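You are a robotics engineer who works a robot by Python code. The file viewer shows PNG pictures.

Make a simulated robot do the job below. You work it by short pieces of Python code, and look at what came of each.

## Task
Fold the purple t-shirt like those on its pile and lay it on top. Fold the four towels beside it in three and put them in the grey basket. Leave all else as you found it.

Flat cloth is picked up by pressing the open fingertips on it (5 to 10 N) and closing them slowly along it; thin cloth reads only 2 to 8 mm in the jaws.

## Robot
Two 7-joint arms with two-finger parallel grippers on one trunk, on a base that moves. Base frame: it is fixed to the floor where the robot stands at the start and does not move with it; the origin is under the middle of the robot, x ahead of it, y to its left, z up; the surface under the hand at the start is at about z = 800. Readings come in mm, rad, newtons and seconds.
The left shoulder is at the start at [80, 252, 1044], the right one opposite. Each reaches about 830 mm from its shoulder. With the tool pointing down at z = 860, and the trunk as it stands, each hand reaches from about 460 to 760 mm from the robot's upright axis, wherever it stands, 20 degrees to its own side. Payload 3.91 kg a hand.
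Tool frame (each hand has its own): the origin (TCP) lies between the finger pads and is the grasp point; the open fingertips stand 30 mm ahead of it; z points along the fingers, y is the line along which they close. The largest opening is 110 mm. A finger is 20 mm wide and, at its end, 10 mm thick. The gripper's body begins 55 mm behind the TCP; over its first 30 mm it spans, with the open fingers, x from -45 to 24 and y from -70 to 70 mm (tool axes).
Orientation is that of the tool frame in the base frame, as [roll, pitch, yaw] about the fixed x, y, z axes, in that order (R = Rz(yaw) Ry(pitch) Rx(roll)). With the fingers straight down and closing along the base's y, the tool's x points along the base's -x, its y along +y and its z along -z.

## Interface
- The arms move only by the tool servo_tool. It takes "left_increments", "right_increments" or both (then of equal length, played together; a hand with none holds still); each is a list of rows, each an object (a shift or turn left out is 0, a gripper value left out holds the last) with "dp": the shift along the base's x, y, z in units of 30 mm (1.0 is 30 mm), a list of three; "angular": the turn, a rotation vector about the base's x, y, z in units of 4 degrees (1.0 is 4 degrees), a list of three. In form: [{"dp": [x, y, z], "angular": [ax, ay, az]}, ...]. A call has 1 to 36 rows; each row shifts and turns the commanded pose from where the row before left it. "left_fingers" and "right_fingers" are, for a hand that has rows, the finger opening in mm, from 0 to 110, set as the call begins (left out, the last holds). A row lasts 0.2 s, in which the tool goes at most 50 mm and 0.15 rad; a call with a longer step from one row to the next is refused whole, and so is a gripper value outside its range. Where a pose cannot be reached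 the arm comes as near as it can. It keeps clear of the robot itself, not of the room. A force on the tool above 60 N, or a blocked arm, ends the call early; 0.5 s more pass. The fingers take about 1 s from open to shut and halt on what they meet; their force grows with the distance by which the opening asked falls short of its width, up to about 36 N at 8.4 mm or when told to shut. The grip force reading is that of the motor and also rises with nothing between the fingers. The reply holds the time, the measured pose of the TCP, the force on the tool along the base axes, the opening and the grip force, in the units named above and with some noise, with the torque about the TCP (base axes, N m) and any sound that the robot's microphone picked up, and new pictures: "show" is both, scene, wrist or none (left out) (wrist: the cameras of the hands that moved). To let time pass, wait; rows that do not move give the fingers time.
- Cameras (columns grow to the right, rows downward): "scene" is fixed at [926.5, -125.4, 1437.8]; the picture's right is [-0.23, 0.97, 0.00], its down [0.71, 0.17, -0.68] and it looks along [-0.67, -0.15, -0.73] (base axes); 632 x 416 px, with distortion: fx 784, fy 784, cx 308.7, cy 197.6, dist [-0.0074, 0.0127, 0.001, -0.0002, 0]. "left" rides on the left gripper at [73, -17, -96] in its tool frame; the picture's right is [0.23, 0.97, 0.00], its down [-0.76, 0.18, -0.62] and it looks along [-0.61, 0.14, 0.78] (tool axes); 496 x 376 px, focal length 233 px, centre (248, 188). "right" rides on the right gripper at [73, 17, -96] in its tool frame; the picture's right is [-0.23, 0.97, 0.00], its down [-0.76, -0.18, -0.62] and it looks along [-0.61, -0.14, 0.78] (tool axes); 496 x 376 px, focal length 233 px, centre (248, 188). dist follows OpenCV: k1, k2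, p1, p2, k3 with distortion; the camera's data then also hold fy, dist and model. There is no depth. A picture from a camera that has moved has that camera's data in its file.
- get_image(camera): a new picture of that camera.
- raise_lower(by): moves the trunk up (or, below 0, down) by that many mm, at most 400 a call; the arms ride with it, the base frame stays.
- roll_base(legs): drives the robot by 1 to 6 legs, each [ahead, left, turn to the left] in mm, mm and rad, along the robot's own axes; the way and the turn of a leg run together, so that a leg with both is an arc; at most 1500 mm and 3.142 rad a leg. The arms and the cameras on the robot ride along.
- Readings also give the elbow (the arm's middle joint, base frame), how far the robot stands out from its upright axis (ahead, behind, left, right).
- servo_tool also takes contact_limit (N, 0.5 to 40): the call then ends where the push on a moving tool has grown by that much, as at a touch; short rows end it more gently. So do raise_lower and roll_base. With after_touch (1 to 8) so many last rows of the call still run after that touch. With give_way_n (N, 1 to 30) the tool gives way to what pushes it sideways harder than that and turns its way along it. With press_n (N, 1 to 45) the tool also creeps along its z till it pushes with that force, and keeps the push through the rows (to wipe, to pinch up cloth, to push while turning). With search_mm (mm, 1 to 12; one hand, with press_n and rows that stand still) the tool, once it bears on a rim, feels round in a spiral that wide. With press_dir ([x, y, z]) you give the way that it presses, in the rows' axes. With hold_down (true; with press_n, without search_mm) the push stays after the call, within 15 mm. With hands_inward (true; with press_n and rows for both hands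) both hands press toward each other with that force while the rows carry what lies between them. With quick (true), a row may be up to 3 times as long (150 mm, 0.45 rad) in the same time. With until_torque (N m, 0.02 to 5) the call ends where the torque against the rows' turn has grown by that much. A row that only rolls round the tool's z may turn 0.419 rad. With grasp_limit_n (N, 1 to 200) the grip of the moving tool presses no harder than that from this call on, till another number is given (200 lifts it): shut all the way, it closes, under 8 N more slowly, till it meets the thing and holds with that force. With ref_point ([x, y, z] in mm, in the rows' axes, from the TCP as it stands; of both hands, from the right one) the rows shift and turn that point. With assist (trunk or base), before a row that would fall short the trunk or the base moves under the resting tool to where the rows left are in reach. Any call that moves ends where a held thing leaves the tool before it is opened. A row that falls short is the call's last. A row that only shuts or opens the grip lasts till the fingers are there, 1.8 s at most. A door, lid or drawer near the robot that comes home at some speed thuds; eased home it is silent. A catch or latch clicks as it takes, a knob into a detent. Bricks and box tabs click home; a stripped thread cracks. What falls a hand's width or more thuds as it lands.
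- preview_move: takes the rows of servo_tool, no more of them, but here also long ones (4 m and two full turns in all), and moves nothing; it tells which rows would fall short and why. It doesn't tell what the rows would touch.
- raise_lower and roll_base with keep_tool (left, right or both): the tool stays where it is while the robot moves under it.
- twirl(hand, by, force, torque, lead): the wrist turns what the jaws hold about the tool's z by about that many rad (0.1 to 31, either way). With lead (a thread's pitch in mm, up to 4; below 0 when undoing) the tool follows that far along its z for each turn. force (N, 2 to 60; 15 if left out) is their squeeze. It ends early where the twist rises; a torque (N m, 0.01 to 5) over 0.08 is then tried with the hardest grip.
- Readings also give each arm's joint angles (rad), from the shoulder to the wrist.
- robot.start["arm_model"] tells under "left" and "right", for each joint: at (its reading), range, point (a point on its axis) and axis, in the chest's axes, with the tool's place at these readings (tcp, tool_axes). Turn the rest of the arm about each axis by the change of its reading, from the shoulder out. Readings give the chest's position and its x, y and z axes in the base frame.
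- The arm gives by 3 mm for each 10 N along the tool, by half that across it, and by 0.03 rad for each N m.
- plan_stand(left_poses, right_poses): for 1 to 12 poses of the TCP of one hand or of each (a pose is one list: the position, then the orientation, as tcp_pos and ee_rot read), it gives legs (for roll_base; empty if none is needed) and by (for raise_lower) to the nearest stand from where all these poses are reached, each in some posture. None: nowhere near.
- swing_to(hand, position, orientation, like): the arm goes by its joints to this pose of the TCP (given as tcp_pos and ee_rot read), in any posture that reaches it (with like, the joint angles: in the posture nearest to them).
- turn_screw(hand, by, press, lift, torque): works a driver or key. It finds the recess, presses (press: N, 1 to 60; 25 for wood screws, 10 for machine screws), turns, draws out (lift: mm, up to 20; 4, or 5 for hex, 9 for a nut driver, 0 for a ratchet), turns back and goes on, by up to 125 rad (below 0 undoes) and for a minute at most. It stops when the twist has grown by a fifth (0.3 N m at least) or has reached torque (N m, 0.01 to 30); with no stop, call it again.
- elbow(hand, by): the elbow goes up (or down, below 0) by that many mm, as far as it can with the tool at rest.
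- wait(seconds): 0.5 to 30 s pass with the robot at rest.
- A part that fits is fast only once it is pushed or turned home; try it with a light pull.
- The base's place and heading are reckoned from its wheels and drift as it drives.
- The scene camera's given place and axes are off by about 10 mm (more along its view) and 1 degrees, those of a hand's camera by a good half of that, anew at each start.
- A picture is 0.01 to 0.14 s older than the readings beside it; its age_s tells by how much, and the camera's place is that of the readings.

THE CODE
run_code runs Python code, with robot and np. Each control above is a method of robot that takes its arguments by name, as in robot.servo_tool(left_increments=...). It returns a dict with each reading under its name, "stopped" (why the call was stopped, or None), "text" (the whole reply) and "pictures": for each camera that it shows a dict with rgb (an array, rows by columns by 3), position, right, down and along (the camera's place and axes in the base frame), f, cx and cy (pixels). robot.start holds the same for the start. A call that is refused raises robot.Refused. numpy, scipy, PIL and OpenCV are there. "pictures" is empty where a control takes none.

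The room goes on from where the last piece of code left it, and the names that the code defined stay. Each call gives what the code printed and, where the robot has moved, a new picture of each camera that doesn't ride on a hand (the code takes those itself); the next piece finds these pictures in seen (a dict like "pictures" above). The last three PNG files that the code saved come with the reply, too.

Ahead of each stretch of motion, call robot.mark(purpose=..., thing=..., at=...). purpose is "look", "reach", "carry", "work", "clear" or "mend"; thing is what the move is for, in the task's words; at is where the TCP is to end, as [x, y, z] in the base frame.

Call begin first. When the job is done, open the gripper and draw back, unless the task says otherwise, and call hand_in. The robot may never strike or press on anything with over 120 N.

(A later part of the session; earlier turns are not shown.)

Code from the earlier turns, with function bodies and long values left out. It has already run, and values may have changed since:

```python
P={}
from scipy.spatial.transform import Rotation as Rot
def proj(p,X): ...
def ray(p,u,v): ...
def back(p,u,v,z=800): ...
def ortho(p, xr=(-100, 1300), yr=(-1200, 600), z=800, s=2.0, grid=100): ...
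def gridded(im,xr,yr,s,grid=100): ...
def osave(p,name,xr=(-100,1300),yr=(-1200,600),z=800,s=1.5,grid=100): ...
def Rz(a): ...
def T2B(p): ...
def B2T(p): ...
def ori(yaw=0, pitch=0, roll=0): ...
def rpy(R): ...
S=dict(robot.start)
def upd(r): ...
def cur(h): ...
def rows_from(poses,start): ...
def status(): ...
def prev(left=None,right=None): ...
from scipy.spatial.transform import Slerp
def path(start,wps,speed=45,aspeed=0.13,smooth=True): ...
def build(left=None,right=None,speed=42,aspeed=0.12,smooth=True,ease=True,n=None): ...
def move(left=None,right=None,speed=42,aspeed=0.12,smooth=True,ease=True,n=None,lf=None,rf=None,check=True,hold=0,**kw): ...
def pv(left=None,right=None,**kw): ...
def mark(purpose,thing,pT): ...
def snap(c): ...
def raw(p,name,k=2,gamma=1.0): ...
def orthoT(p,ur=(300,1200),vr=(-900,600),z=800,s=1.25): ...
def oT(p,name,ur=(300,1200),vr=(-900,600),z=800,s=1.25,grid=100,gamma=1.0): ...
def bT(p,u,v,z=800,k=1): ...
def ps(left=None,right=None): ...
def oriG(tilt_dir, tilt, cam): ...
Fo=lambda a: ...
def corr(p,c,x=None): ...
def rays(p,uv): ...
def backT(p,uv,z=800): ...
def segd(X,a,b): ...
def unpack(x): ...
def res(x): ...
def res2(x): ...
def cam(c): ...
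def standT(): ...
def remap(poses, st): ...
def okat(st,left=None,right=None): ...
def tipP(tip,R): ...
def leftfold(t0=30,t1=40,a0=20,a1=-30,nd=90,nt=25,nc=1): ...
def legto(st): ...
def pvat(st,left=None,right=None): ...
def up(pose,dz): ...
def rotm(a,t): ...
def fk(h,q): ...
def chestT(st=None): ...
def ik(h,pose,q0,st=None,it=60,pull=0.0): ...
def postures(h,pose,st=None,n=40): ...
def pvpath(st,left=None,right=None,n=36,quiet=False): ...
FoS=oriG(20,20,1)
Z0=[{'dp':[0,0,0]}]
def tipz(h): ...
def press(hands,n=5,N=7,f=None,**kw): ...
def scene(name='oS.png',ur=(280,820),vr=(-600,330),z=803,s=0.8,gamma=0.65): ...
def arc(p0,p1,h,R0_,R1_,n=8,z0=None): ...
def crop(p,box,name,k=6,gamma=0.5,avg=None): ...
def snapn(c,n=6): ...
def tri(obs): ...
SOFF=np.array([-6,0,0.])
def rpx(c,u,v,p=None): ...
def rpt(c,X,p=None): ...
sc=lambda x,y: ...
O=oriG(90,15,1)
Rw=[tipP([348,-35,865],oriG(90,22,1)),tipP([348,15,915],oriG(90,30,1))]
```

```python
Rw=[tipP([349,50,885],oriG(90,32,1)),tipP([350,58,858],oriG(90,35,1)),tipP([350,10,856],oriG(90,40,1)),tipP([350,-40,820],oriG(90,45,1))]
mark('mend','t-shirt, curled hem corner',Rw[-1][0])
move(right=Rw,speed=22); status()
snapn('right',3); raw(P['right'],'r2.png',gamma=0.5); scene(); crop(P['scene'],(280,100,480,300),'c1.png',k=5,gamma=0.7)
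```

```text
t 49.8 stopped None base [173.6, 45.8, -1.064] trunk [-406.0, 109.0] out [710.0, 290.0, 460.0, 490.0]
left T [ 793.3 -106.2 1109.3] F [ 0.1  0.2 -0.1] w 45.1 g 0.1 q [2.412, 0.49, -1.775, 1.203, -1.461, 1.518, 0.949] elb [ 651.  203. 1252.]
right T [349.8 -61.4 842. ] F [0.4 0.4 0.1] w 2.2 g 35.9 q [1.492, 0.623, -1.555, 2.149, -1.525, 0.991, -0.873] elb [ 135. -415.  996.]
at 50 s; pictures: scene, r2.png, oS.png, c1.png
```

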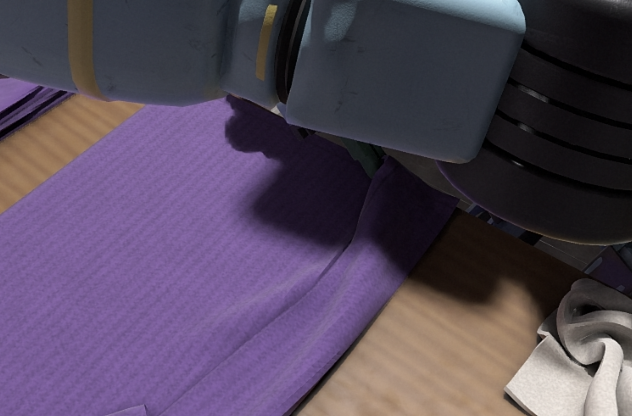

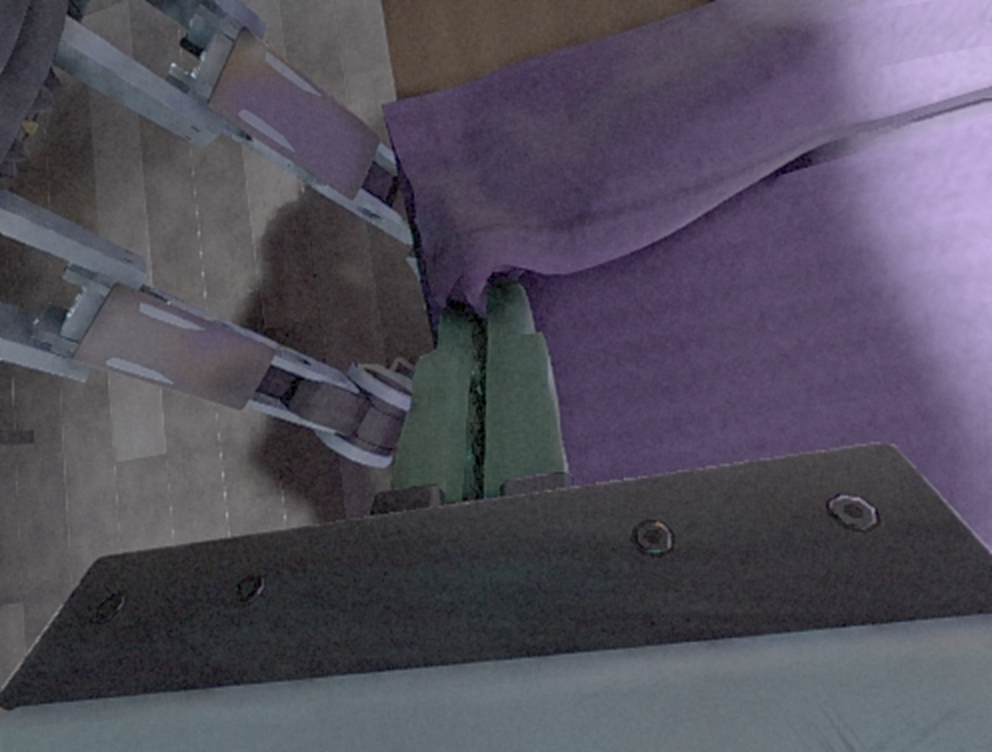

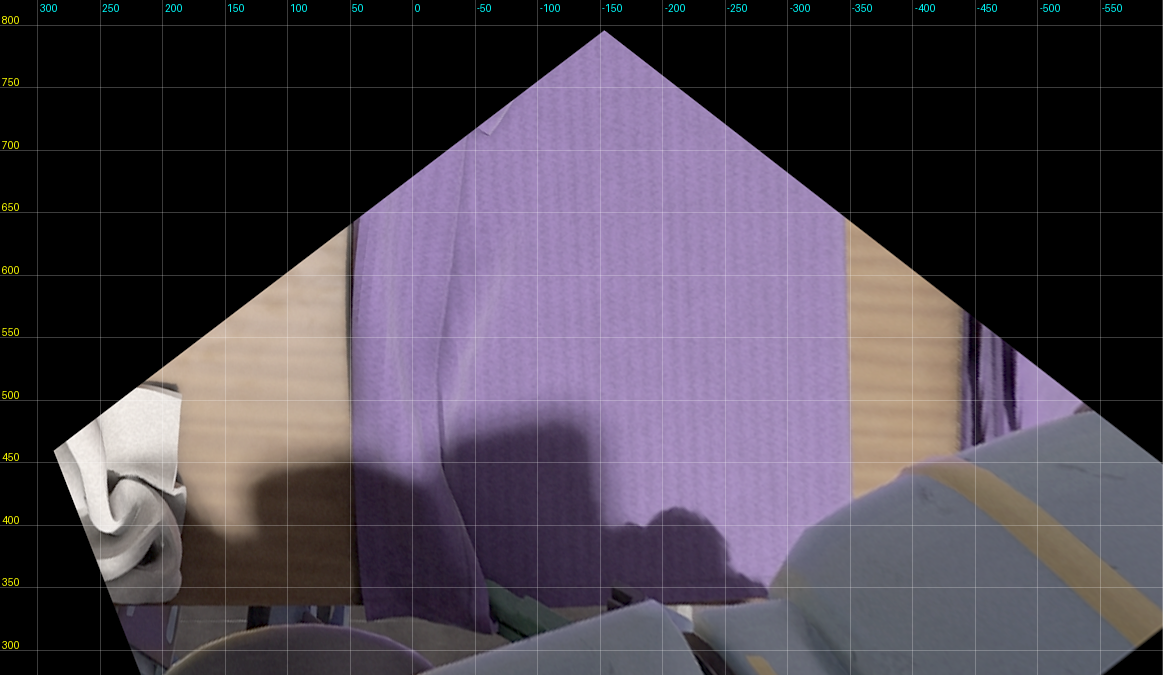

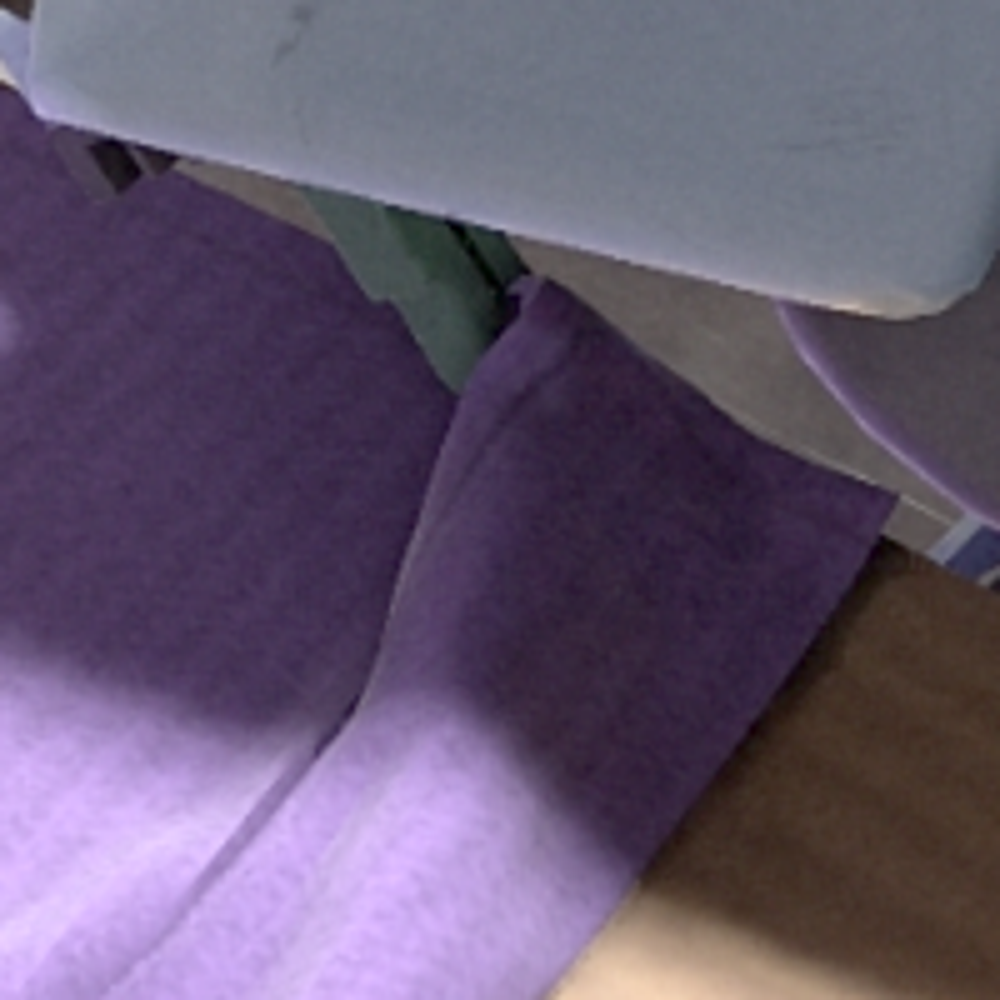

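```python
Rw=[tipP([352,-58,826],oriG(90,45,1)),tipP([354,-70,815],oriG(90,45,1))]
mark('work','t-shirt, left side fold',Rw[-1][0])
move(right=Rw,speed=15)
mark('clear','t-shirt, left side fold',[380,-200,1000])
upd(robot.servo_tool(right_increments=Z0*1,right_fingers=30))
move(right=[tipP([354,-100,835],oriG(90,45,1)),tipP([375,-190,1000],oriG(80,25,1))]); status()
scene(); snapn('left',3); oT(cam('left'),'oL.png',ur=(280,1080),vr=(-550,300),s=0.8,grid=50,z=806,gamma=0.7)
crop(P['scene'],(280,100,480,300),'c1.png',k=5,gamma=0.7)
```

```text
t 53.9 stopped None base [173.6, 45.8, -1.064] trunk [-406.0, 109.0] out [710.0, 290.0, 460.0, 540.0]
left T [ 793.2 -106.4 1109.2] F [ 0.3  0.  -0.3] w 45.1 g 0.0 q [2.412, 0.489, -1.775, 1.203, -1.461, 1.518, 0.949] elb [ 651.  202. 1252.]
right T [ 372.9 -202.6 1028.5] F [0.1 0.3 0. ] w 30.2 g 0.1 q [1.99, 0.791, -1.332, 2.143, -1.201, 1.424, -0.679] elb [ 112. -456. 1139.]
at 54 s; pictures: scene, oS.png, oL.png, c1.png
```

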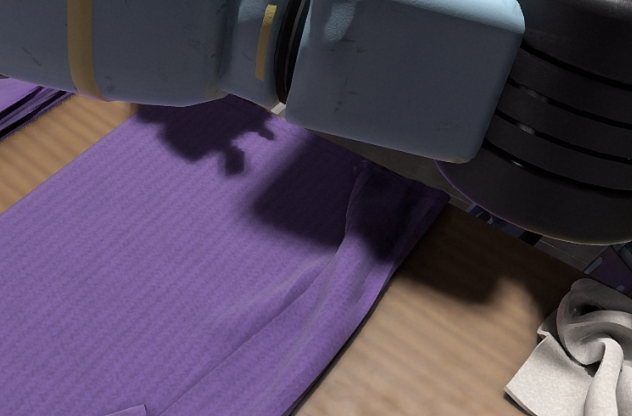

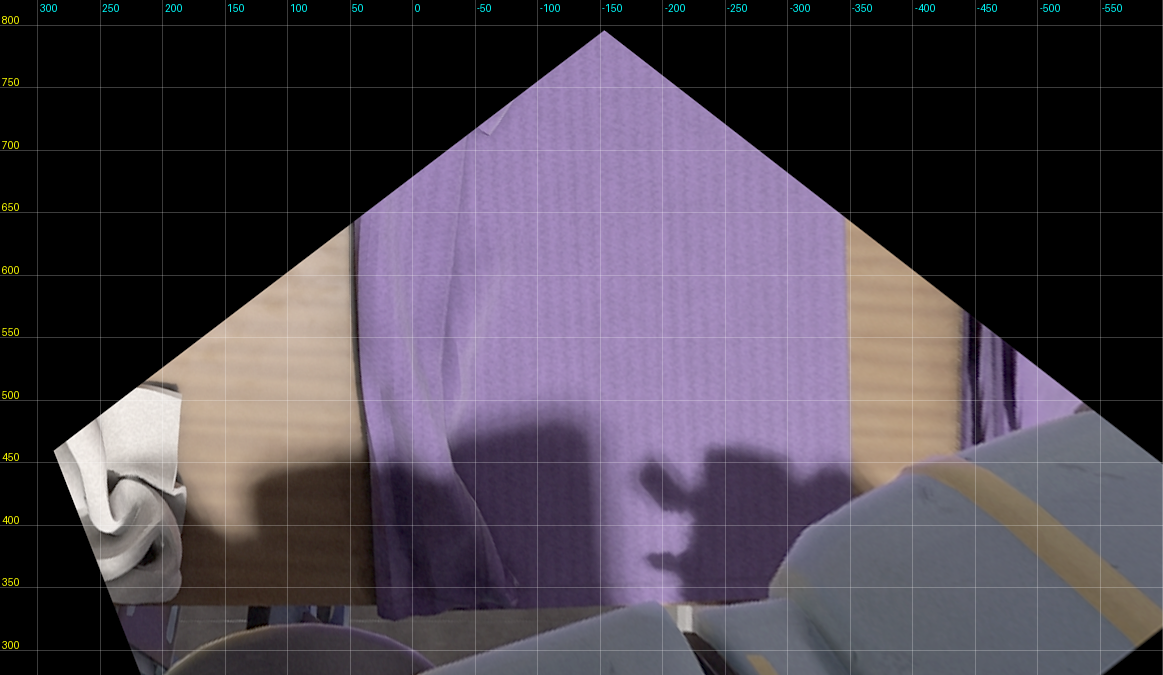

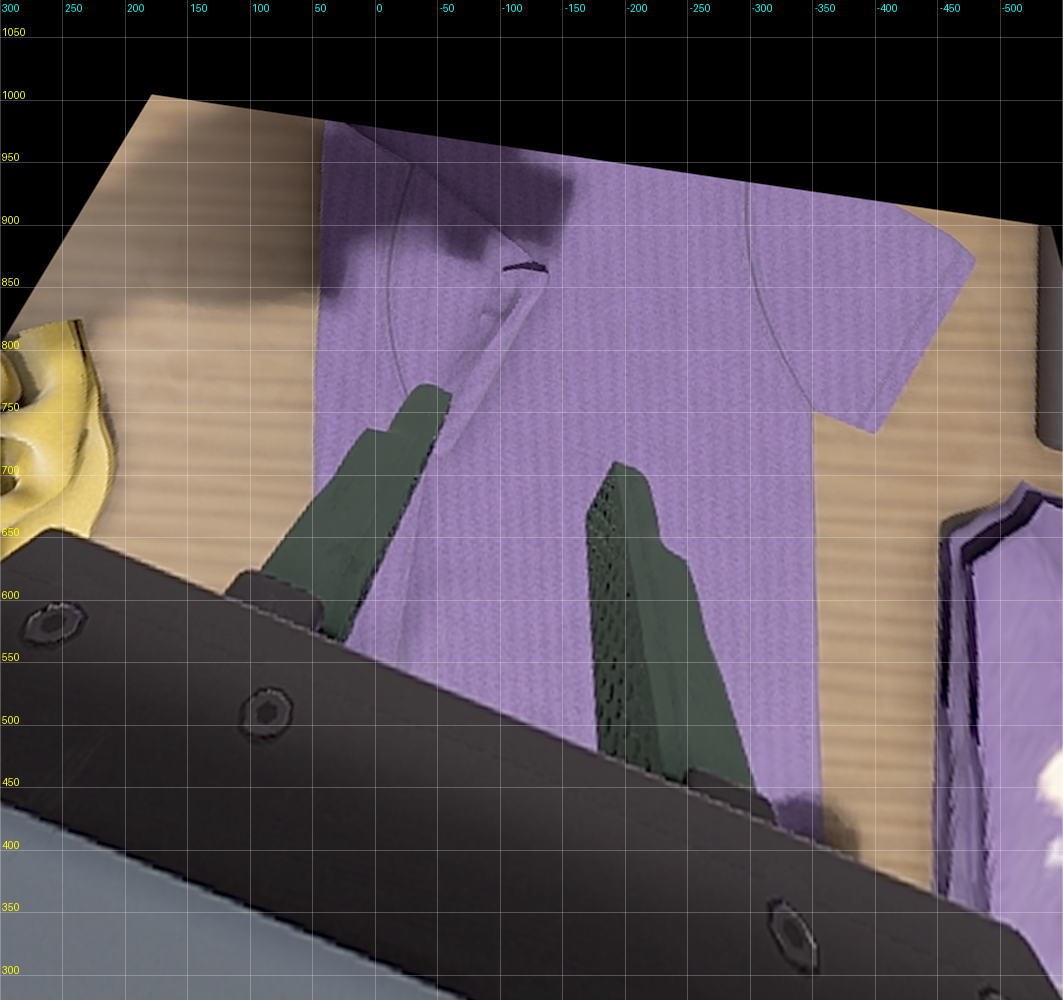

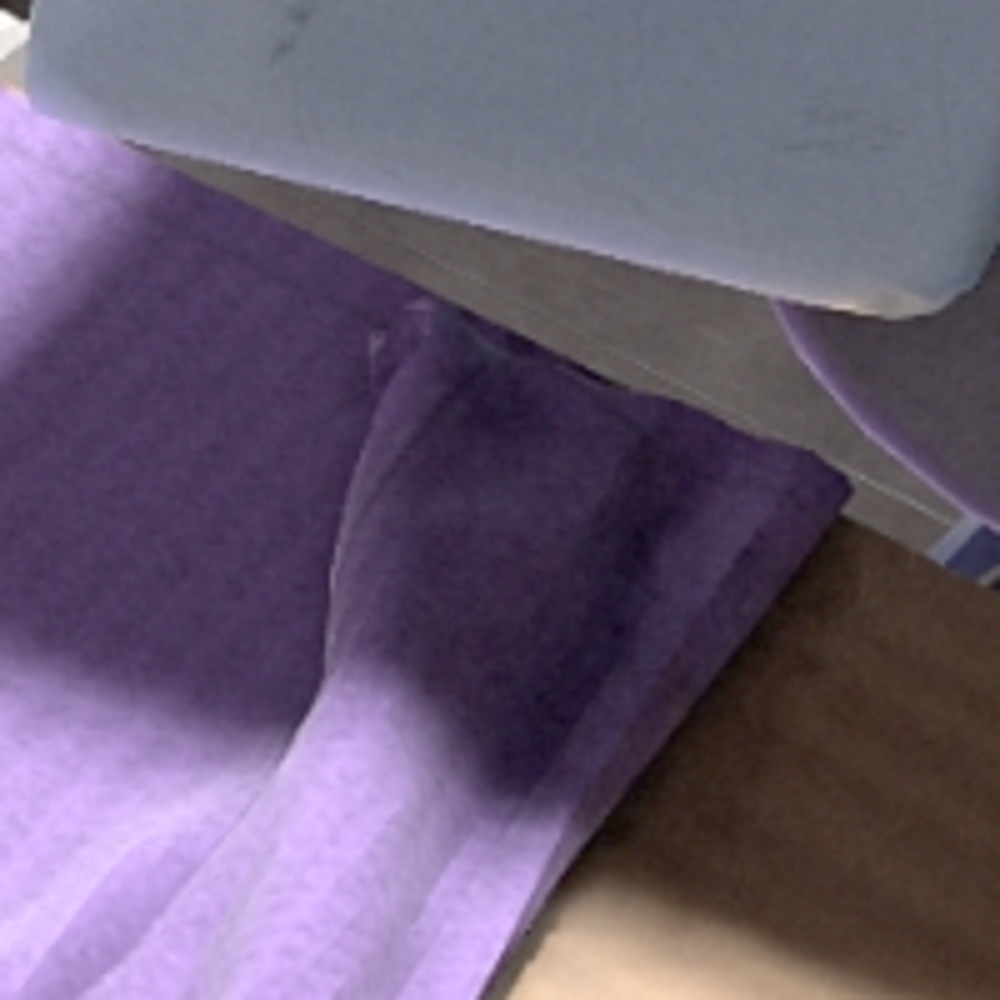

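```python
def track(h,poses,q0,st=None,step=25,verbose=True):
    q=np.array(q0,float); out=[]; pp=None
    for i,(p,R) in enumerate(poses):
        p=np.asarray(p,float)
        if pp is None: seq=[(p,R)]
        else:
            n=int(max(1,np.linalg.norm(p-pp[0])/step,Rot.from_matrix(R@pp[1].T).magnitude()/0.1)); sl=Slerp([0,1],Rot.from_matrix([pp[1],R]))
            seq=[(pp[0]+(p-pp[0])*k/n,sl(k/n).as_matrix()) for k in range(1,n+1)]
        for s in seq:
            q,e,pT,pc=ik(h,s,q,st,it=20); out.append((q,e,pT))
        pp=(p,R)
        if verbose: print(' ',q.round(2),'err',round(e*300),'elb',pT[3].round(0),'wr',pT[5].round(0))
    return out
print('check against the left fold')
_=track('left',[up(tipP([858,225,803],FoS),70),tipP([864,228,807],FoS),tipP([868,25,955],oriG(0,22,1)),tipP([876,-104,826],oriG(-22,25,1))],[2.32,1.283,-2.112,1.759,-1.901,1.274,1.543])
def rollU(R,deg): return Rot.from_rotvec(T2B([1,0,0])*np.radians(deg)).as_matrix()@R   # +: fingers lean to +v
FoR=oriG(-30,20,1)
farR=[tipP([850,-445,807],FoR),tipP([858,-238,960],oriG(0,22,1)),tipP([868,-50,826],oriG(28,28,1))]
NoL=ori(180)
nearL=[tipP([365,-336,803],NoL),tipP([365,-245,875],rollU(NoL,-30)),tipP([365,-170,825],rollU(NoL,-48))]
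for st in [(145,-330,37),(140,-310,33),(130,-300,30),(140,-290,28),(150,-280,25)]:
    print(st,okat(st,left=nearL))
    q,e,pT,pc=ik('left',nearL[0],[1.65,-0.13,-1.77,1.98,-1.94,1.25,-0.07],st); _=track('left',nearL,q,st)
    q,e,pT,pc=ik('right',farR[0],[2.157,1.227,-2.129,1.67,-1.958,1.114,1.604],st); _=track('right',farR,q,st)
```

```text
check against the left fold
  [ 2.32  1.28 -2.11  1.76 -1.9   1.27  1.55] err 0 elb [ 626.  449. 1162.] wr [ 787.  199. 1080.]
  [ 2.19  1.22 -2.16  1.68 -1.95  1.1   1.6 ] err 0 elb [ 636.  432. 1147.] wr [ 793.  202. 1014.]
  [ 2.34  0.82 -2.    1.51 -1.72  1.29  1.36] err 0 elb [ 669.  307. 1207.] wr [ 786.   25. 1159.]
  [ 2.04  0.49 -1.99  1.12 -1.78  0.94  1.05] err 0 elb [ 668.  194. 1132.] wr [ 790.  -69. 1025.]
(145, -330, 37) True
  [ 1.44 -0.29 -1.69  1.91 -2.09  1.8   1.52] err 0 elb [323. -35. 968.] wr [ 365. -336. 1023.]
  [ 1.39  0.25 -1.31  2.24 -1.83  1.51  1.19] err 0 elb [224. 116. 952.] wr [ 365. -135. 1066.]
  [ 1.18  0.58 -1.18  2.09 -1.57  1.26  0.6 ] err 0 elb [107. 158. 930.] wr [365.  -6. 972.]
  [ 2.16  1.22 -2.13  1.73 -1.97  1.2   1.83] err 0 elb [ 645. -650. 1144.] wr [ 785. -407. 1014.]
  [ 2.34  0.83 -1.96  1.57 -1.75  1.34  1.41] err 0 elb [ 676. -527. 1205.] wr [ 776. -238. 1164.]
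  [ 1.99  0.35 -1.94  0.98 -1.81  0.91  0.98] err 0 elb [ 659. -367. 1117.] wr [ 777.  -99. 1020.]
(140, -310, 33) True
  [ 1.43 -0.31 -1.68  1.87 -2.1   1.81  1.57] err 0 elb [338. -34. 966.] wr [ 365. -336. 1023.]
  [ 1.38  0.25 -1.31  2.27 -1.88  1.51  1.28] err 0 elb [249. 126. 948.] wr [ 365. -135. 1066.]
  [ 1.15  0.61 -1.18  2.15 -1.63  1.21  0.69] err 0 elb [124. 182. 928.] wr [365.  -6. 972.]
  [ 2.14  1.14 -2.12  1.66 -1.94  1.17  1.77] err 0 elb [ 630. -640. 1145.] wr [ 785. -407. 1014.]
  [ 2.32  0.76 -1.95  1.51 -1.73  1.31  1.36] err 0 elb [ 659. -521. 1207.] wr [ 776. -238. 1164.]
  [ 1.97  0.28 -1.92  0.91 -1.78  0.9   0.9 ] err 0 elb [ 641. -360. 1113.] wr [ 777.  -99. 1020.]
(130, -300, 30) True
  [ 1.43 -0.3  -1.66  1.85 -2.1   1.8   1.58] err 0 elb [343. -33. 967.] wr [ 365. -336. 1023.]
  [ 1.37  0.25 -1.31  2.27 -1.91  1.5   1.32] err 0 elb [260. 130. 947.] wr [ 365. -135. 1066.]
  [ 1.14  0.63 -1.18  2.17 -1.65  1.18  0.73] err 0 elb [134. 194. 928.] wr [365.  -6. 972.]
  [ 2.13  1.05 -2.11  1.57 -1.9   1.14  1.72] err 0 elb [ 616. -630. 1145.] wr [ 785. -407. 1014.]
  [ 2.3   0.68 -1.95  1.42 -1.7   1.29  1.29] err 0 elb [ 641. -512. 1206.] wr [ 776. -238. 1164.]
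  [ 1.95  0.18 -1.9   0.77 -1.73  0.89  0.78] err 0 elb [ 616. -348. 1105.] wr [ 777.  -99. 1020.]
(140, -290, 28) True
  [ 1.41 -0.31 -1.67  1.86 -2.11  1.82  1.63] err 0 elb [359. -34. 962.] wr [ 365. -336. 1023.]
  [ 1.36  0.26 -1.32  2.32 -1.95  1.51  1.38] err 0 elb [281. 136. 943.] wr [ 365. -135. 1066.]
  [ 1.12  0.67 -1.19  2.23 -1.7   1.14  0.79] err 0 elb [148. 209. 930.] wr [365.  -6. 972.]
  [ 2.13  1.03 -2.1   1.59 -1.91  1.15  1.72] err 0 elb [ 617. -630. 1146.] wr [ 785. -407. 1014.]
  [ 2.3   0.66 -1.94  1.45 -1.7   1.29  1.3 ] err 0 elb [ 643. -514. 1208.] wr [ 776. -238. 1164.]
  [ 1.95  0.17 -1.91  0.82 -1.75  0.89  0.81] err 0 elb [ 623. -351. 1107.] wr [ 777.  -99. 1020.]
(150, -280, 25) True
  [ 1.39 -0.3  -1.67  1.89 -2.13  1.84  1.7 ] err 0 elb [378. -35. 956.] wr [ 365. -336. 1023.]
  [ 1.34  0.27 -1.33  2.38 -2.    1.52  1.47] err 0 elb [307. 140. 938.] wr [ 365. -135. 1066.]
  [ 1.1   0.73 -1.22  2.31 -1.76  1.09  0.86] err 0 elb [167. 227. 935.] wr [365.  -6. 972.]
  [ 2.12  0.98 -2.1   1.59 -1.91  1.14  1.72] err 0 elb [ 616. -630. 1146.] wr [ 785. -408. 1014.]
  [ 2.3   0.61 -1.93  1.45 -1.7   1.28  1.3 ] err 0 elb [ 643. -513. 1209.] wr [ 776. -238. 1164.]
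  [ 1.95  0.13 -1.9   0.82 -1.75  0.9   0.81] err 0 elb [ 623. -352. 1107.] wr [ 777.  -99. 1020.]
at 54 s; pictures: scene
```

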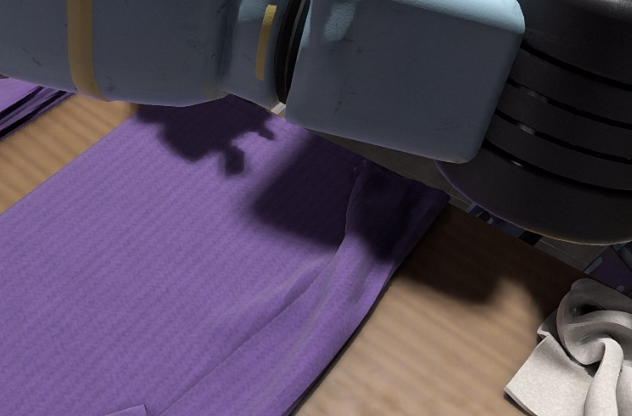

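```python
ST=(145,-298,25)
Rh=remap([tipP([840,-435,950],FoR)],ST); Lh=remap([tipP([365,-330,890],NoL)],ST)
print(Rh[0][0],Lh[0][0])
o_=track('right',[(B2T(cur('right')[0]),cur('right')[1])]+Rh,S['right_joint angles'])
qR=o_[-1][0]
print('then'); _=track('right',[tipP([840,-435,950],FoR)]+farR,qR,ST)
qL,e,pT,pc=ik('left',Lh[0],[1.6,-0.25,-1.65,1.92,-2.0,1.75,1.7]); print(qL.round(2),e,pT[3])
_=track('left',[tipP([365,-330,890],NoL)]+nearL,qL,ST)
pv(right=Rh); print(legto(ST))
```

```text
[ 341.21697019 -558.12685289  978.19077862] [214.27587832 -98.64646271 920.        ]
  [ 1.99  0.79 -1.33  2.14 -1.2   1.42 -0.68] err 0 elb [ 112. -456. 1139.] wr [ 360. -282. 1201.]
  [ 2.01  1.02 -1.5   1.67 -1.93  1.64  1.6 ] err 0 elb [  37. -464. 1140.] wr [ 344. -493. 1157.]
then
  [ 2.01  1.02 -1.5   1.67 -1.93  1.64  1.6 ] err 0 elb [ 607. -656. 1140.] wr [ 775. -397. 1157.]
  [ 1.78  0.98 -1.6   1.55 -2.07  1.34  1.64] err 0 elb [ 607. -648. 1089.] wr [ 785. -407. 1014.]
  [ 2.04  0.59 -1.52  1.38 -1.94  1.5   1.23] err 0 elb [ 646. -517. 1146.] wr [ 776. -238. 1164.]
  [ 1.82  0.05 -1.56  0.65 -2.    1.01  0.67] err 0 elb [ 601. -347. 1074.] wr [ 777.  -99. 1020.]
[ 1.63 -0.3  -1.52  2.01 -1.85  1.88  1.81] 0.0002989811271585473 [ 494.37375386   -1.35228601 1024.05352982]
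  [ 1.63 -0.3  -1.52  2.01 -1.85  1.88  1.81] err 0 elb [ 408.  -37. 1024.] wr [ 365. -330. 1110.]
  [ 1.53 -0.26 -1.72  1.93 -2.02  1.72  1.75] err 0 elb [393. -30. 989.] wr [ 365. -336. 1023.]
  [ 1.49  0.36 -1.42  2.38 -1.92  1.37  1.48] err 0 elb [309. 156. 981.] wr [ 365. -135. 1066.]
  [ 1.26  0.8  -1.37  2.29 -1.66  0.96  0.81] err 0 elb [170. 233. 972.] wr [365.  -6. 972.]
27 every row is in reach
[50.9410774898366, -427.2091099804907, 1.0901799387799151]
at 54 s; pictures: scene
```

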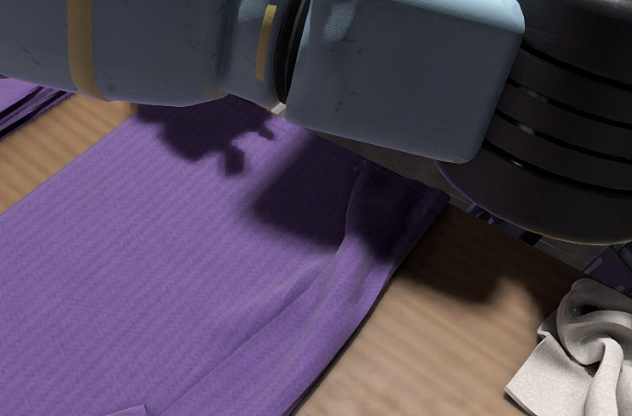

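```python
def swing(h,pose,like):
    q,e,pT,pc=ik(h,pose,like); assert e<5e-3,e
    return upd(robot.swing_to(hand=h,position=T2B(pose[0]).tolist(),orientation=rpy(pose[1]),like=q.tolist()))
qR,e,pT,pc=ik('right',Rh[0],[2.4,0.98,-2.15,1.66,-1.7,1.35,1.7])
o_=track('right',[tipP([840,-435,950],FoR)]+farR,qR,ST)
assert min(x[2][3,1] for x in o_)>-635
mark('reach','t-shirt, right sleeve',farR[0][0])
swing('right',Rh[0],qR)
mark('reach','t-shirt, right hem corner',nearL[0][0])
swing('left',Lh[0],qL); status()
r=upd(robot.roll_base(legs=[legto(ST)])); status(); print(standT())
snapn('left',3); snapn('right',3)
oT(cam('right'),'oR.png',ur=(600,1050),vr=(-620,-120),s=0.55,grid=50,z=803,gamma=0.7); oT(cam('left'),'oL.png',ur=(280,520),vr=(-480,-180),s=0.4,grid=50,z=803,gamma=0.6)
```

```text
[ 2.46  0.96 -2.12  1.67 -1.7   1.38  1.66] err 0 elb [ 603. -647. 1215.] wr [ 775. -397. 1157.]
  [ 2.18  0.9  -2.2   1.55 -1.85  1.1   1.75] err 0 elb [ 621. -625. 1159.] wr [ 785. -407. 1014.]
  [ 2.34  0.54 -2.01  1.38 -1.63  1.23  1.29] err 0 elb [ 637. -508. 1221.] wr [ 776. -238. 1164.]
  [ 1.94  0.03 -1.95  0.65 -1.64  0.88  0.71] err 0 elb [ 603. -340. 1102.] wr [ 777.  -99. 1020.]
Traceback (most recent call last):
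  File "code35", line 7, in <module>
    assert min(x[2][3,1] for x in o_)>-635
           ^^^^^^^^^^^^^^^^^^^^^^^^^^^^^^^
AssertionError
at 54 s; pictures: none, as the robot has not moved
```

```python
RhT=tipP([850,-380,940],FoR); Rh=remap([RhT],ST)
qR,e,pT,pc=ik('right',Rh[0],[2.4,0.8,-2.15,1.55,-1.7,1.3,1.6])
o_=track('right',[RhT]+farR,qR,ST)
assert min(x[2][3,1] for x in o_)>-635
mark('reach','t-shirt, right sleeve',farR[0][0])
swing('right',Rh[0],qR)
mark('reach','t-shirt, right hem corner',nearL[0][0])
swing('left',Lh[0],qL); status()
r=upd(robot.roll_base(legs=[legto(ST)])); status(); print(standT())
snapn('left',3); snapn('right',3)
oT(cam('right'),'oR.png',ur=(600,1050),vr=(-620,-120),s=0.55,grid=50,z=803,gamma=0.7); oT(cam('left'),'oL.png',ur=(280,520),vr=(-480,-180),s=0.4,grid=50,z=803,gamma=0.6)
```

```text
[ 2.41  0.79 -2.13  1.56 -1.65  1.33  1.71] err 0 elb [ 623. -594. 1220.] wr [ 785. -342. 1147.]
  [ 2.2   0.89 -2.23  1.55 -1.83  1.08  1.75] err 0 elb [ 622. -623. 1163.] wr [ 785. -407. 1014.]
  [ 2.35  0.53 -2.04  1.38 -1.61  1.21  1.3 ] err 0 elb [ 636. -506. 1224.] wr [ 776. -238. 1164.]
  [ 1.95  0.02 -1.97  0.65 -1.63  0.87  0.72] err 0 elb [ 603. -339. 1104.] wr [ 777.  -99. 1020.]
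Traceback (most recent call last):
  File "code36", line 9, in <module>
    swing('left',Lh[0],qL); status()
    ~~~~~^^^^^^^^^^^^^^^^^
  File "code35", line 4, in swing
    return upd(robot.swing_to(hand=h,position=T2B(pose[0]).tolist(),orientation=rpy(pose[1]),like=q.tolist()))
               ~~~~~~~~~~~~~~^^^^^^^^^^^^^^^^^^^^^^^^^^^^^^^^^^^^^^^^^^^^^^^^^^^^^^^^^^^^^^^^^^^^^^^^^^^^^^^^
Refused: it found no way there; nothing moved
at 58 s; pictures: scene
```

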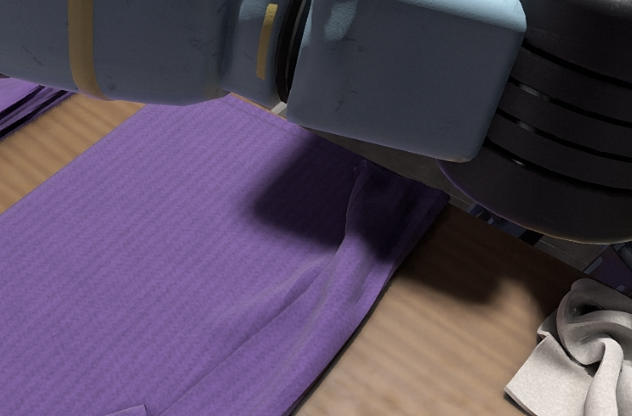

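```python
status()
for st in [(145,-298,25),(135,-310,25),(125,-305,24)]:
  for z in (803,850,890):
    print(st,z,[int(okat(st,left=[tipP([365,v,z],NoL)])) for v in (-260,-300,-336,-350,-370)])
for via in ([tipP([520,-100,880],ori(170))],[tipP([480,0,860],ori(180))],[]):
    w=via+[tipP([365,-300,860],NoL),tipP([365,-336,803],NoL)]+nearL[1:]
    print(pvpath(ST,left=w))
    _=track('left',[remap([(B2T(cur('left')[0]),cur('left')[1])],standT())[0]]+remap(w,ST),S['left_joint angles'])
```

```text
t 57.6 stopped None base [173.6, 45.8, -1.064] trunk [-406.0, 109.0] out [710.0, 290.0, 460.0, 550.0]
left T [ 793.2 -106.3 1109.2] F [ 0.4 -0.  -0.1] w 45.1 g 0.1 q [2.41, 0.489, -1.777, 1.203, -1.461, 1.517, 0.949] elb [ 651.  203. 1252.]
right T [ 394.6 -542.   967.9] F [ 0.3 -0.1  0. ] w 30.2 g 0.0 q [2.368, 0.806, -2.073, 1.552, -1.679, 1.361, 1.702] elb [  97. -452. 1213.]
(145, -298, 25) 803 [1, 1, 1, 1, 0]
(145, -298, 25) 850 [1, 1, 1, 0, 0]
(145, -298, 25) 890 [1, 1, 0, 0, 0]
(135, -310, 25) 803 [1, 1, 1, 1, 1]
(135, -310, 25) 850 [1, 1, 1, 1, 0]
(135, -310, 25) 890 [1, 1, 1, 0, 0]
(125, -305, 24) 803 [1, 1, 1, 1, 1]
(125, -305, 24) 850 [1, 1, 1, 1, 0]
(125, -305, 24) 890 [1, 1, 1, 1, 0]
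left wp rows [13 22 25 32 36]
every row is in reach
every row is in reach
  [ 2.41  0.49 -1.78  1.2  -1.46  1.52  0.95] err 0 elb [ 651.  203. 1252.] wr [ 748.  -87. 1293.]
  [ 2.15  0.28 -1.83  1.86 -1.52  1.32  0.94] err 0 elb [ 643.  128. 1175.] wr [ 490. -130. 1100.]
  [ 2.1  -0.25 -1.8   2.08 -1.63  1.32  1.88] err 0 elb [ 529.   -5. 1158.] wr [ 241.  -85. 1080.]
  [ 1.99 -0.38 -1.93  1.93 -1.73  1.26  1.89] err 0 elb [ 492.  -26. 1122.] wr [ 209. -101. 1023.]
  [ 2.01  0.33 -1.85  2.38 -1.83  0.87  1.65] err 0 elb [ 650.  141. 1128.] wr [ 387.   -8. 1066.]
  [ 1.85  0.75 -2.02  2.28 -1.49  0.51  0.81] err 0 elb [ 672.  282. 1085.] wr [501.  51. 972.]
left wp rows [11 22 25 32 36]
every row is in reach
every row is in reach
  [ 2.41  0.49 -1.78  1.2  -1.46  1.52  0.95] err 0 elb [ 651.  203. 1252.] wr [ 748.  -87. 1293.]
  [ 2.14  0.59 -1.9   2.02 -1.6   1.29  0.97] err 0 elb [ 673.  226. 1166.] wr [ 560.  -48. 1080.]
  [ 2.05 -0.24 -1.78  2.08 -1.66  1.37  1.88] err 0 elb [ 532.   -4. 1145.] wr [ 241.  -85. 1080.]
  [ 1.95 -0.36 -1.91  1.93 -1.75  1.3   1.89] err 0 elb [ 495.  -24. 1110.] wr [ 209. -101. 1023.]
  [ 1.96  0.34 -1.81  2.38 -1.84  0.91  1.63] err 0 elb [ 651.  145. 1114.] wr [ 387.   -8. 1066.]
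  [ 1.8   0.76 -1.96  2.28 -1.51  0.55  0.82] err 0 elb [ 669.  289. 1073.] wr [501.  51. 972.]
left wp rows [22 25 32 36]
every row is in reach
every row is in reach
  [ 2.41  0.49 -1.78  1.2  -1.46  1.52  0.95] err 0 elb [ 651.  203. 1252.] wr [ 748.  -87. 1293.]
  [ 2.14 -0.26 -1.82  2.08 -1.61  1.27  1.88] err 0 elb [ 525.   -6. 1171.] wr [ 241.  -85. 1080.]
  [ 2.04 -0.39 -1.95  1.93 -1.7   1.21  1.9 ] err 0 elb [ 488.  -29. 1134.] wr [ 209. -101. 1023.]
  [ 2.05  0.32 -1.89  2.38 -1.83  0.82  1.67] err 0 elb [ 649.  137. 1142.] wr [ 387.   -8. 1066.]
  [ 1.91  0.72 -2.09  2.28 -1.46  0.46  0.8 ] err 0 elb [ 674.  274. 1097.] wr [501.  51. 972.]
at 58 s; pictures: scene
```

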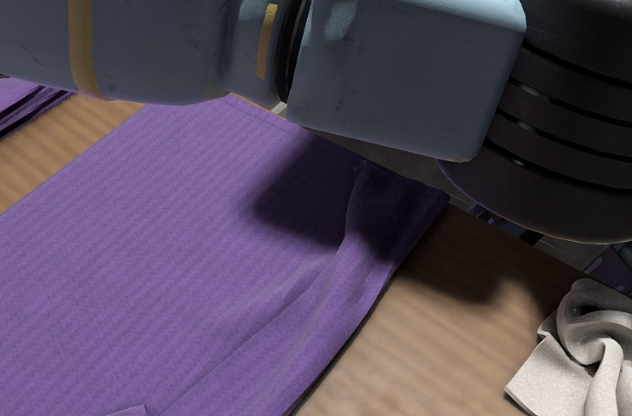

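```python
ST=(137,-305,25)
Lh=remap([tipP([470,-90,900],ori(175)),tipP([368,-295,870],NoL)],ST)
mark('reach','t-shirt, right hem corner',nearL[0][0])
move(left=Lh,lf=28)
r=upd(robot.roll_base(legs=[legto(ST)])); status(); print(standT())
snapn('left',3); snapn('right',3)
oT(cam('right'),'oR.png',ur=(600,1050),vr=(-620,-120),s=0.55,grid=50,z=803,gamma=0.7); oT(cam('left'),'oL.png',ur=(280,520),vr=(-480,-180),s=0.4,grid=50,z=803,gamma=0.6)
```

```text
t 65.6 stopped None base [2.4, -333.9, 0.026] trunk [-405.0, 110.0] out [640.0, 290.0, 320.0, 550.0]
left T [ 363.9 -294.9  900.1] F [-0.1  0.4  0. ] w 27.7 g 0.0 q [2.135, -0.202, -1.787, 2.086, -1.599, 1.312, 1.84] elb [ 4.140e+02 -1.000e+00  1.169e+03]
right T [ 829.1 -382.2  968.4] F [-0.1  0.3 -0.1] w 30.2 g 0.1 q [2.372, 0.806, -2.07, 1.553, -1.679, 1.365, 1.7] elb [ 612. -604. 1212.]
(np.float64(135.34325829266402), np.float64(-305.24936107177234), np.float64(24.989690267340144))
at 66 s; pictures: scene, oR.png, oL.png
```

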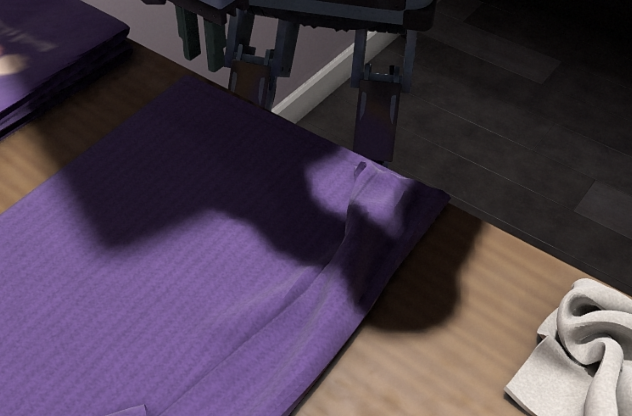

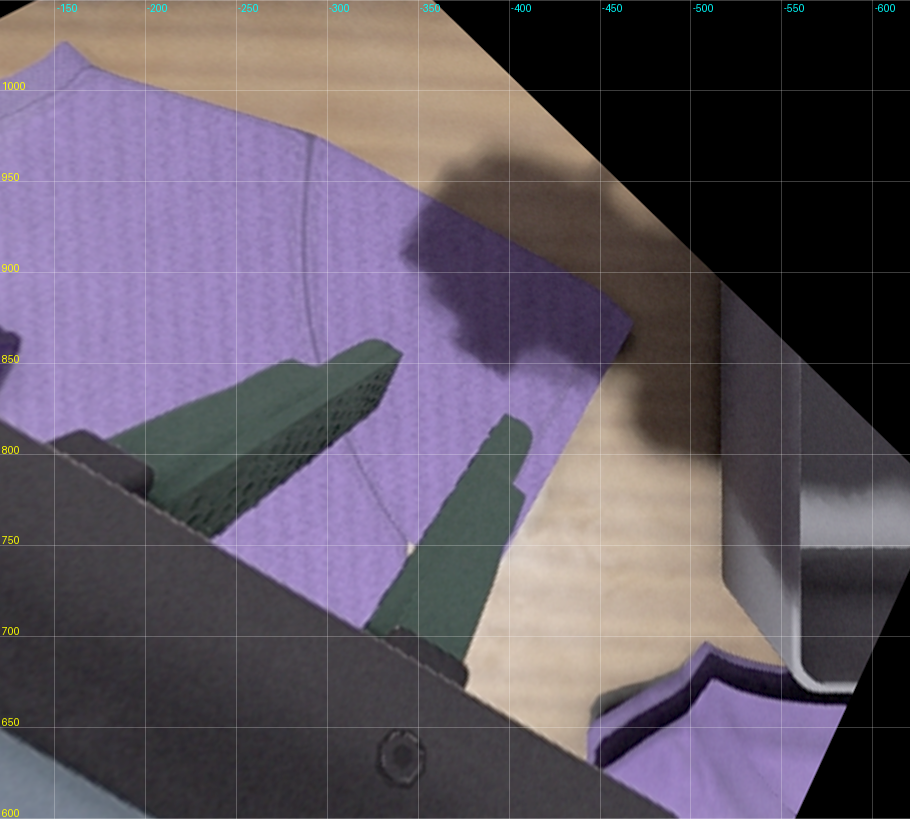

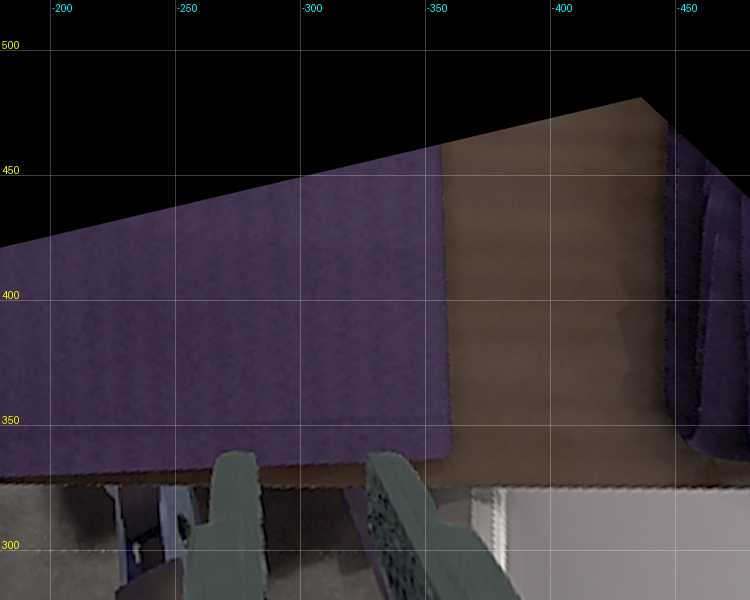

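```python
Fp=tipP([857,-437,813],FoR); Np=tipP([356,-341,810],NoL)
mark('reach','t-shirt, right sleeve and hem corner',Fp[0])
move(left=[tipP([358,-335,835],NoL),Np],right=[tipP([856,-433,850],FoR),Fp],rf=28,lf=28,speed=28)
press(('left','right'),n=5)
press(('left','right'),n=6,f=0,grasp_limit_n=30); status()
scene(); snapn('left',3); snapn('right',3); raw(P['left'],'left.png',gamma=0.5); raw(P['right'],'right.png',gamma=0.7)
```

```text
press None [('left', array([ 356.4, -341.1,  804.8]), array([0.4, 1.1, 8.1]), 27.9, 0.3), ('right', array([ 857.9, -437.8,  806.8]), array([-0. , -1.2,  7.1]), 27.3, 0.0)]
press None [('left', array([ 356.4, -340.7,  805. ]), array([0.7, 1.2, 7.3]), 2.4, 36.1), ('right', array([ 857.7, -436.6,  806.9]), array([0. , 0.9, 7.7]), 1.7, 36.1)]
t 71.7 stopped None base [2.5, -334.2, 0.026] trunk [-405.0, 110.0] out [640.0, 290.0, 320.0, 560.0]
left T [ 356.4 -340.7  835. ] F [0.7 1.2 7.3] w 2.4 g 36.1 q [1.702, -0.284, -1.791, 1.927, -1.908, 1.567, 1.81] elb [ 401.  -36. 1036.]
right T [ 848.7 -431.5  835.1] F [0.  0.9 7.7] w 1.7 g 36.1 q [2.129, 0.841, -2.136, 1.442, -1.82, 1.105, 1.688] elb [ 617. -613. 1150.]
at 72 s; pictures: scene, oS.png, left.png, right.png
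```

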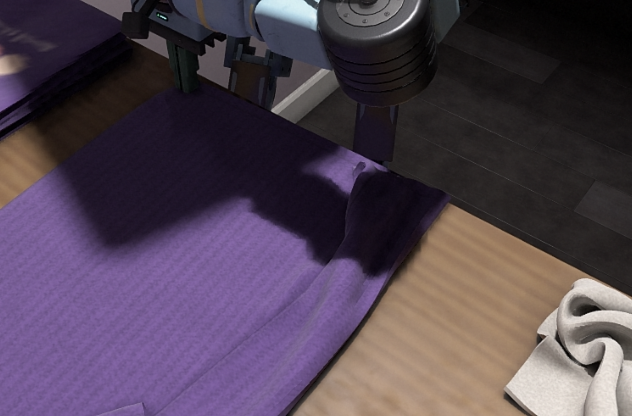

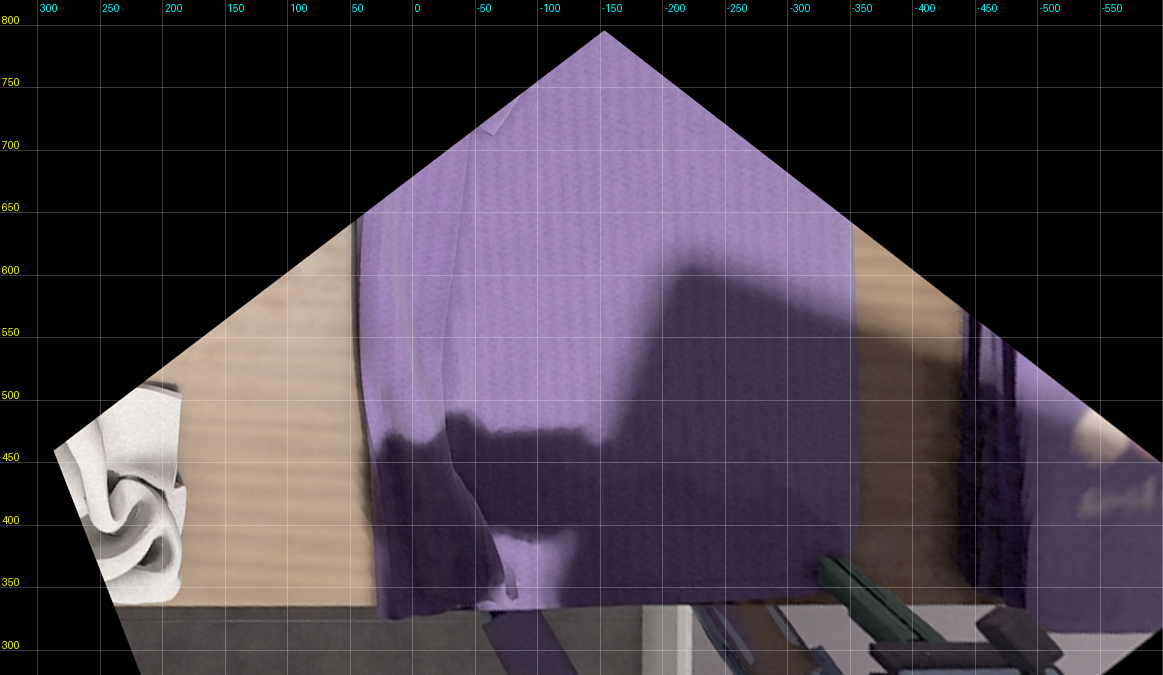

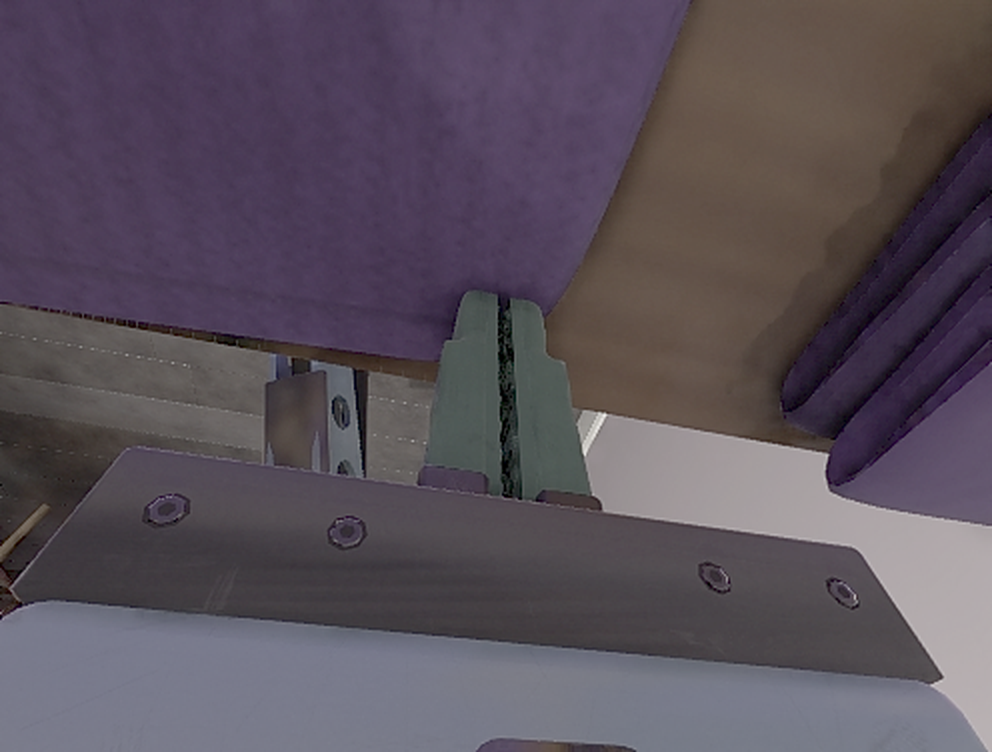

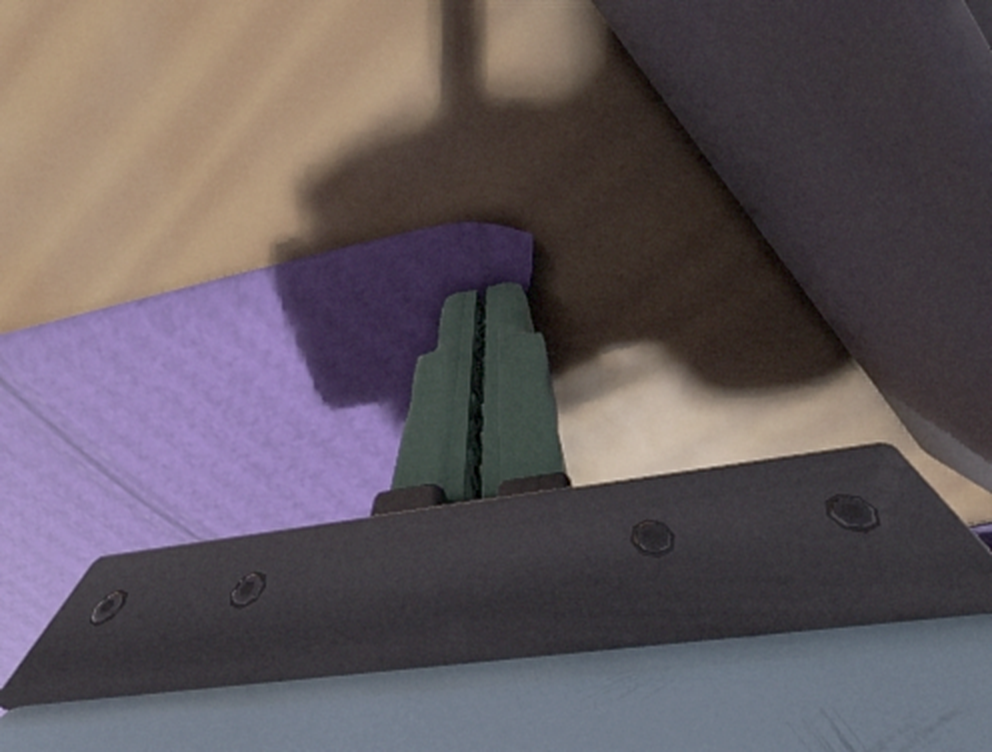

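```python
Lw=[tipP([356,-333,832],rollU(NoL,-4))]; Rw=[tipP([858,-428,845],oriG(-27,20,1))]
mark('work','t-shirt, right side fold',[868,-50,850])
move(Lw,Rw,speed=14); status()
snapn('left',3); snapn('right',3); raw(P['left'],'left.png',gamma=0.5); raw(P['right'],'right.png',gamma=0.7)
```

```text
t 72.9 stopped None base [2.5, -334.2, 0.026] trunk [-405.0, 110.0] out [640.0, 290.0, 320.0, 570.0]
left T [ 356.5 -331.   859.7] F [ 0.2  0.3 -0.3] w 2.2 g 35.9 q [1.726, -0.218, -1.724, 2.018, -1.89, 1.559, 1.806] elb [ 401.  -13. 1042.]
right T [ 848.7 -423.7  869.2] F [ 0.2  0.6 -0.1] w 1.7 g 36.3 q [2.189, 0.859, -2.108, 1.484, -1.801, 1.166, 1.637] elb [ 615. -618. 1164.]
at 73 s; pictures: scene, left.png, right.png
```

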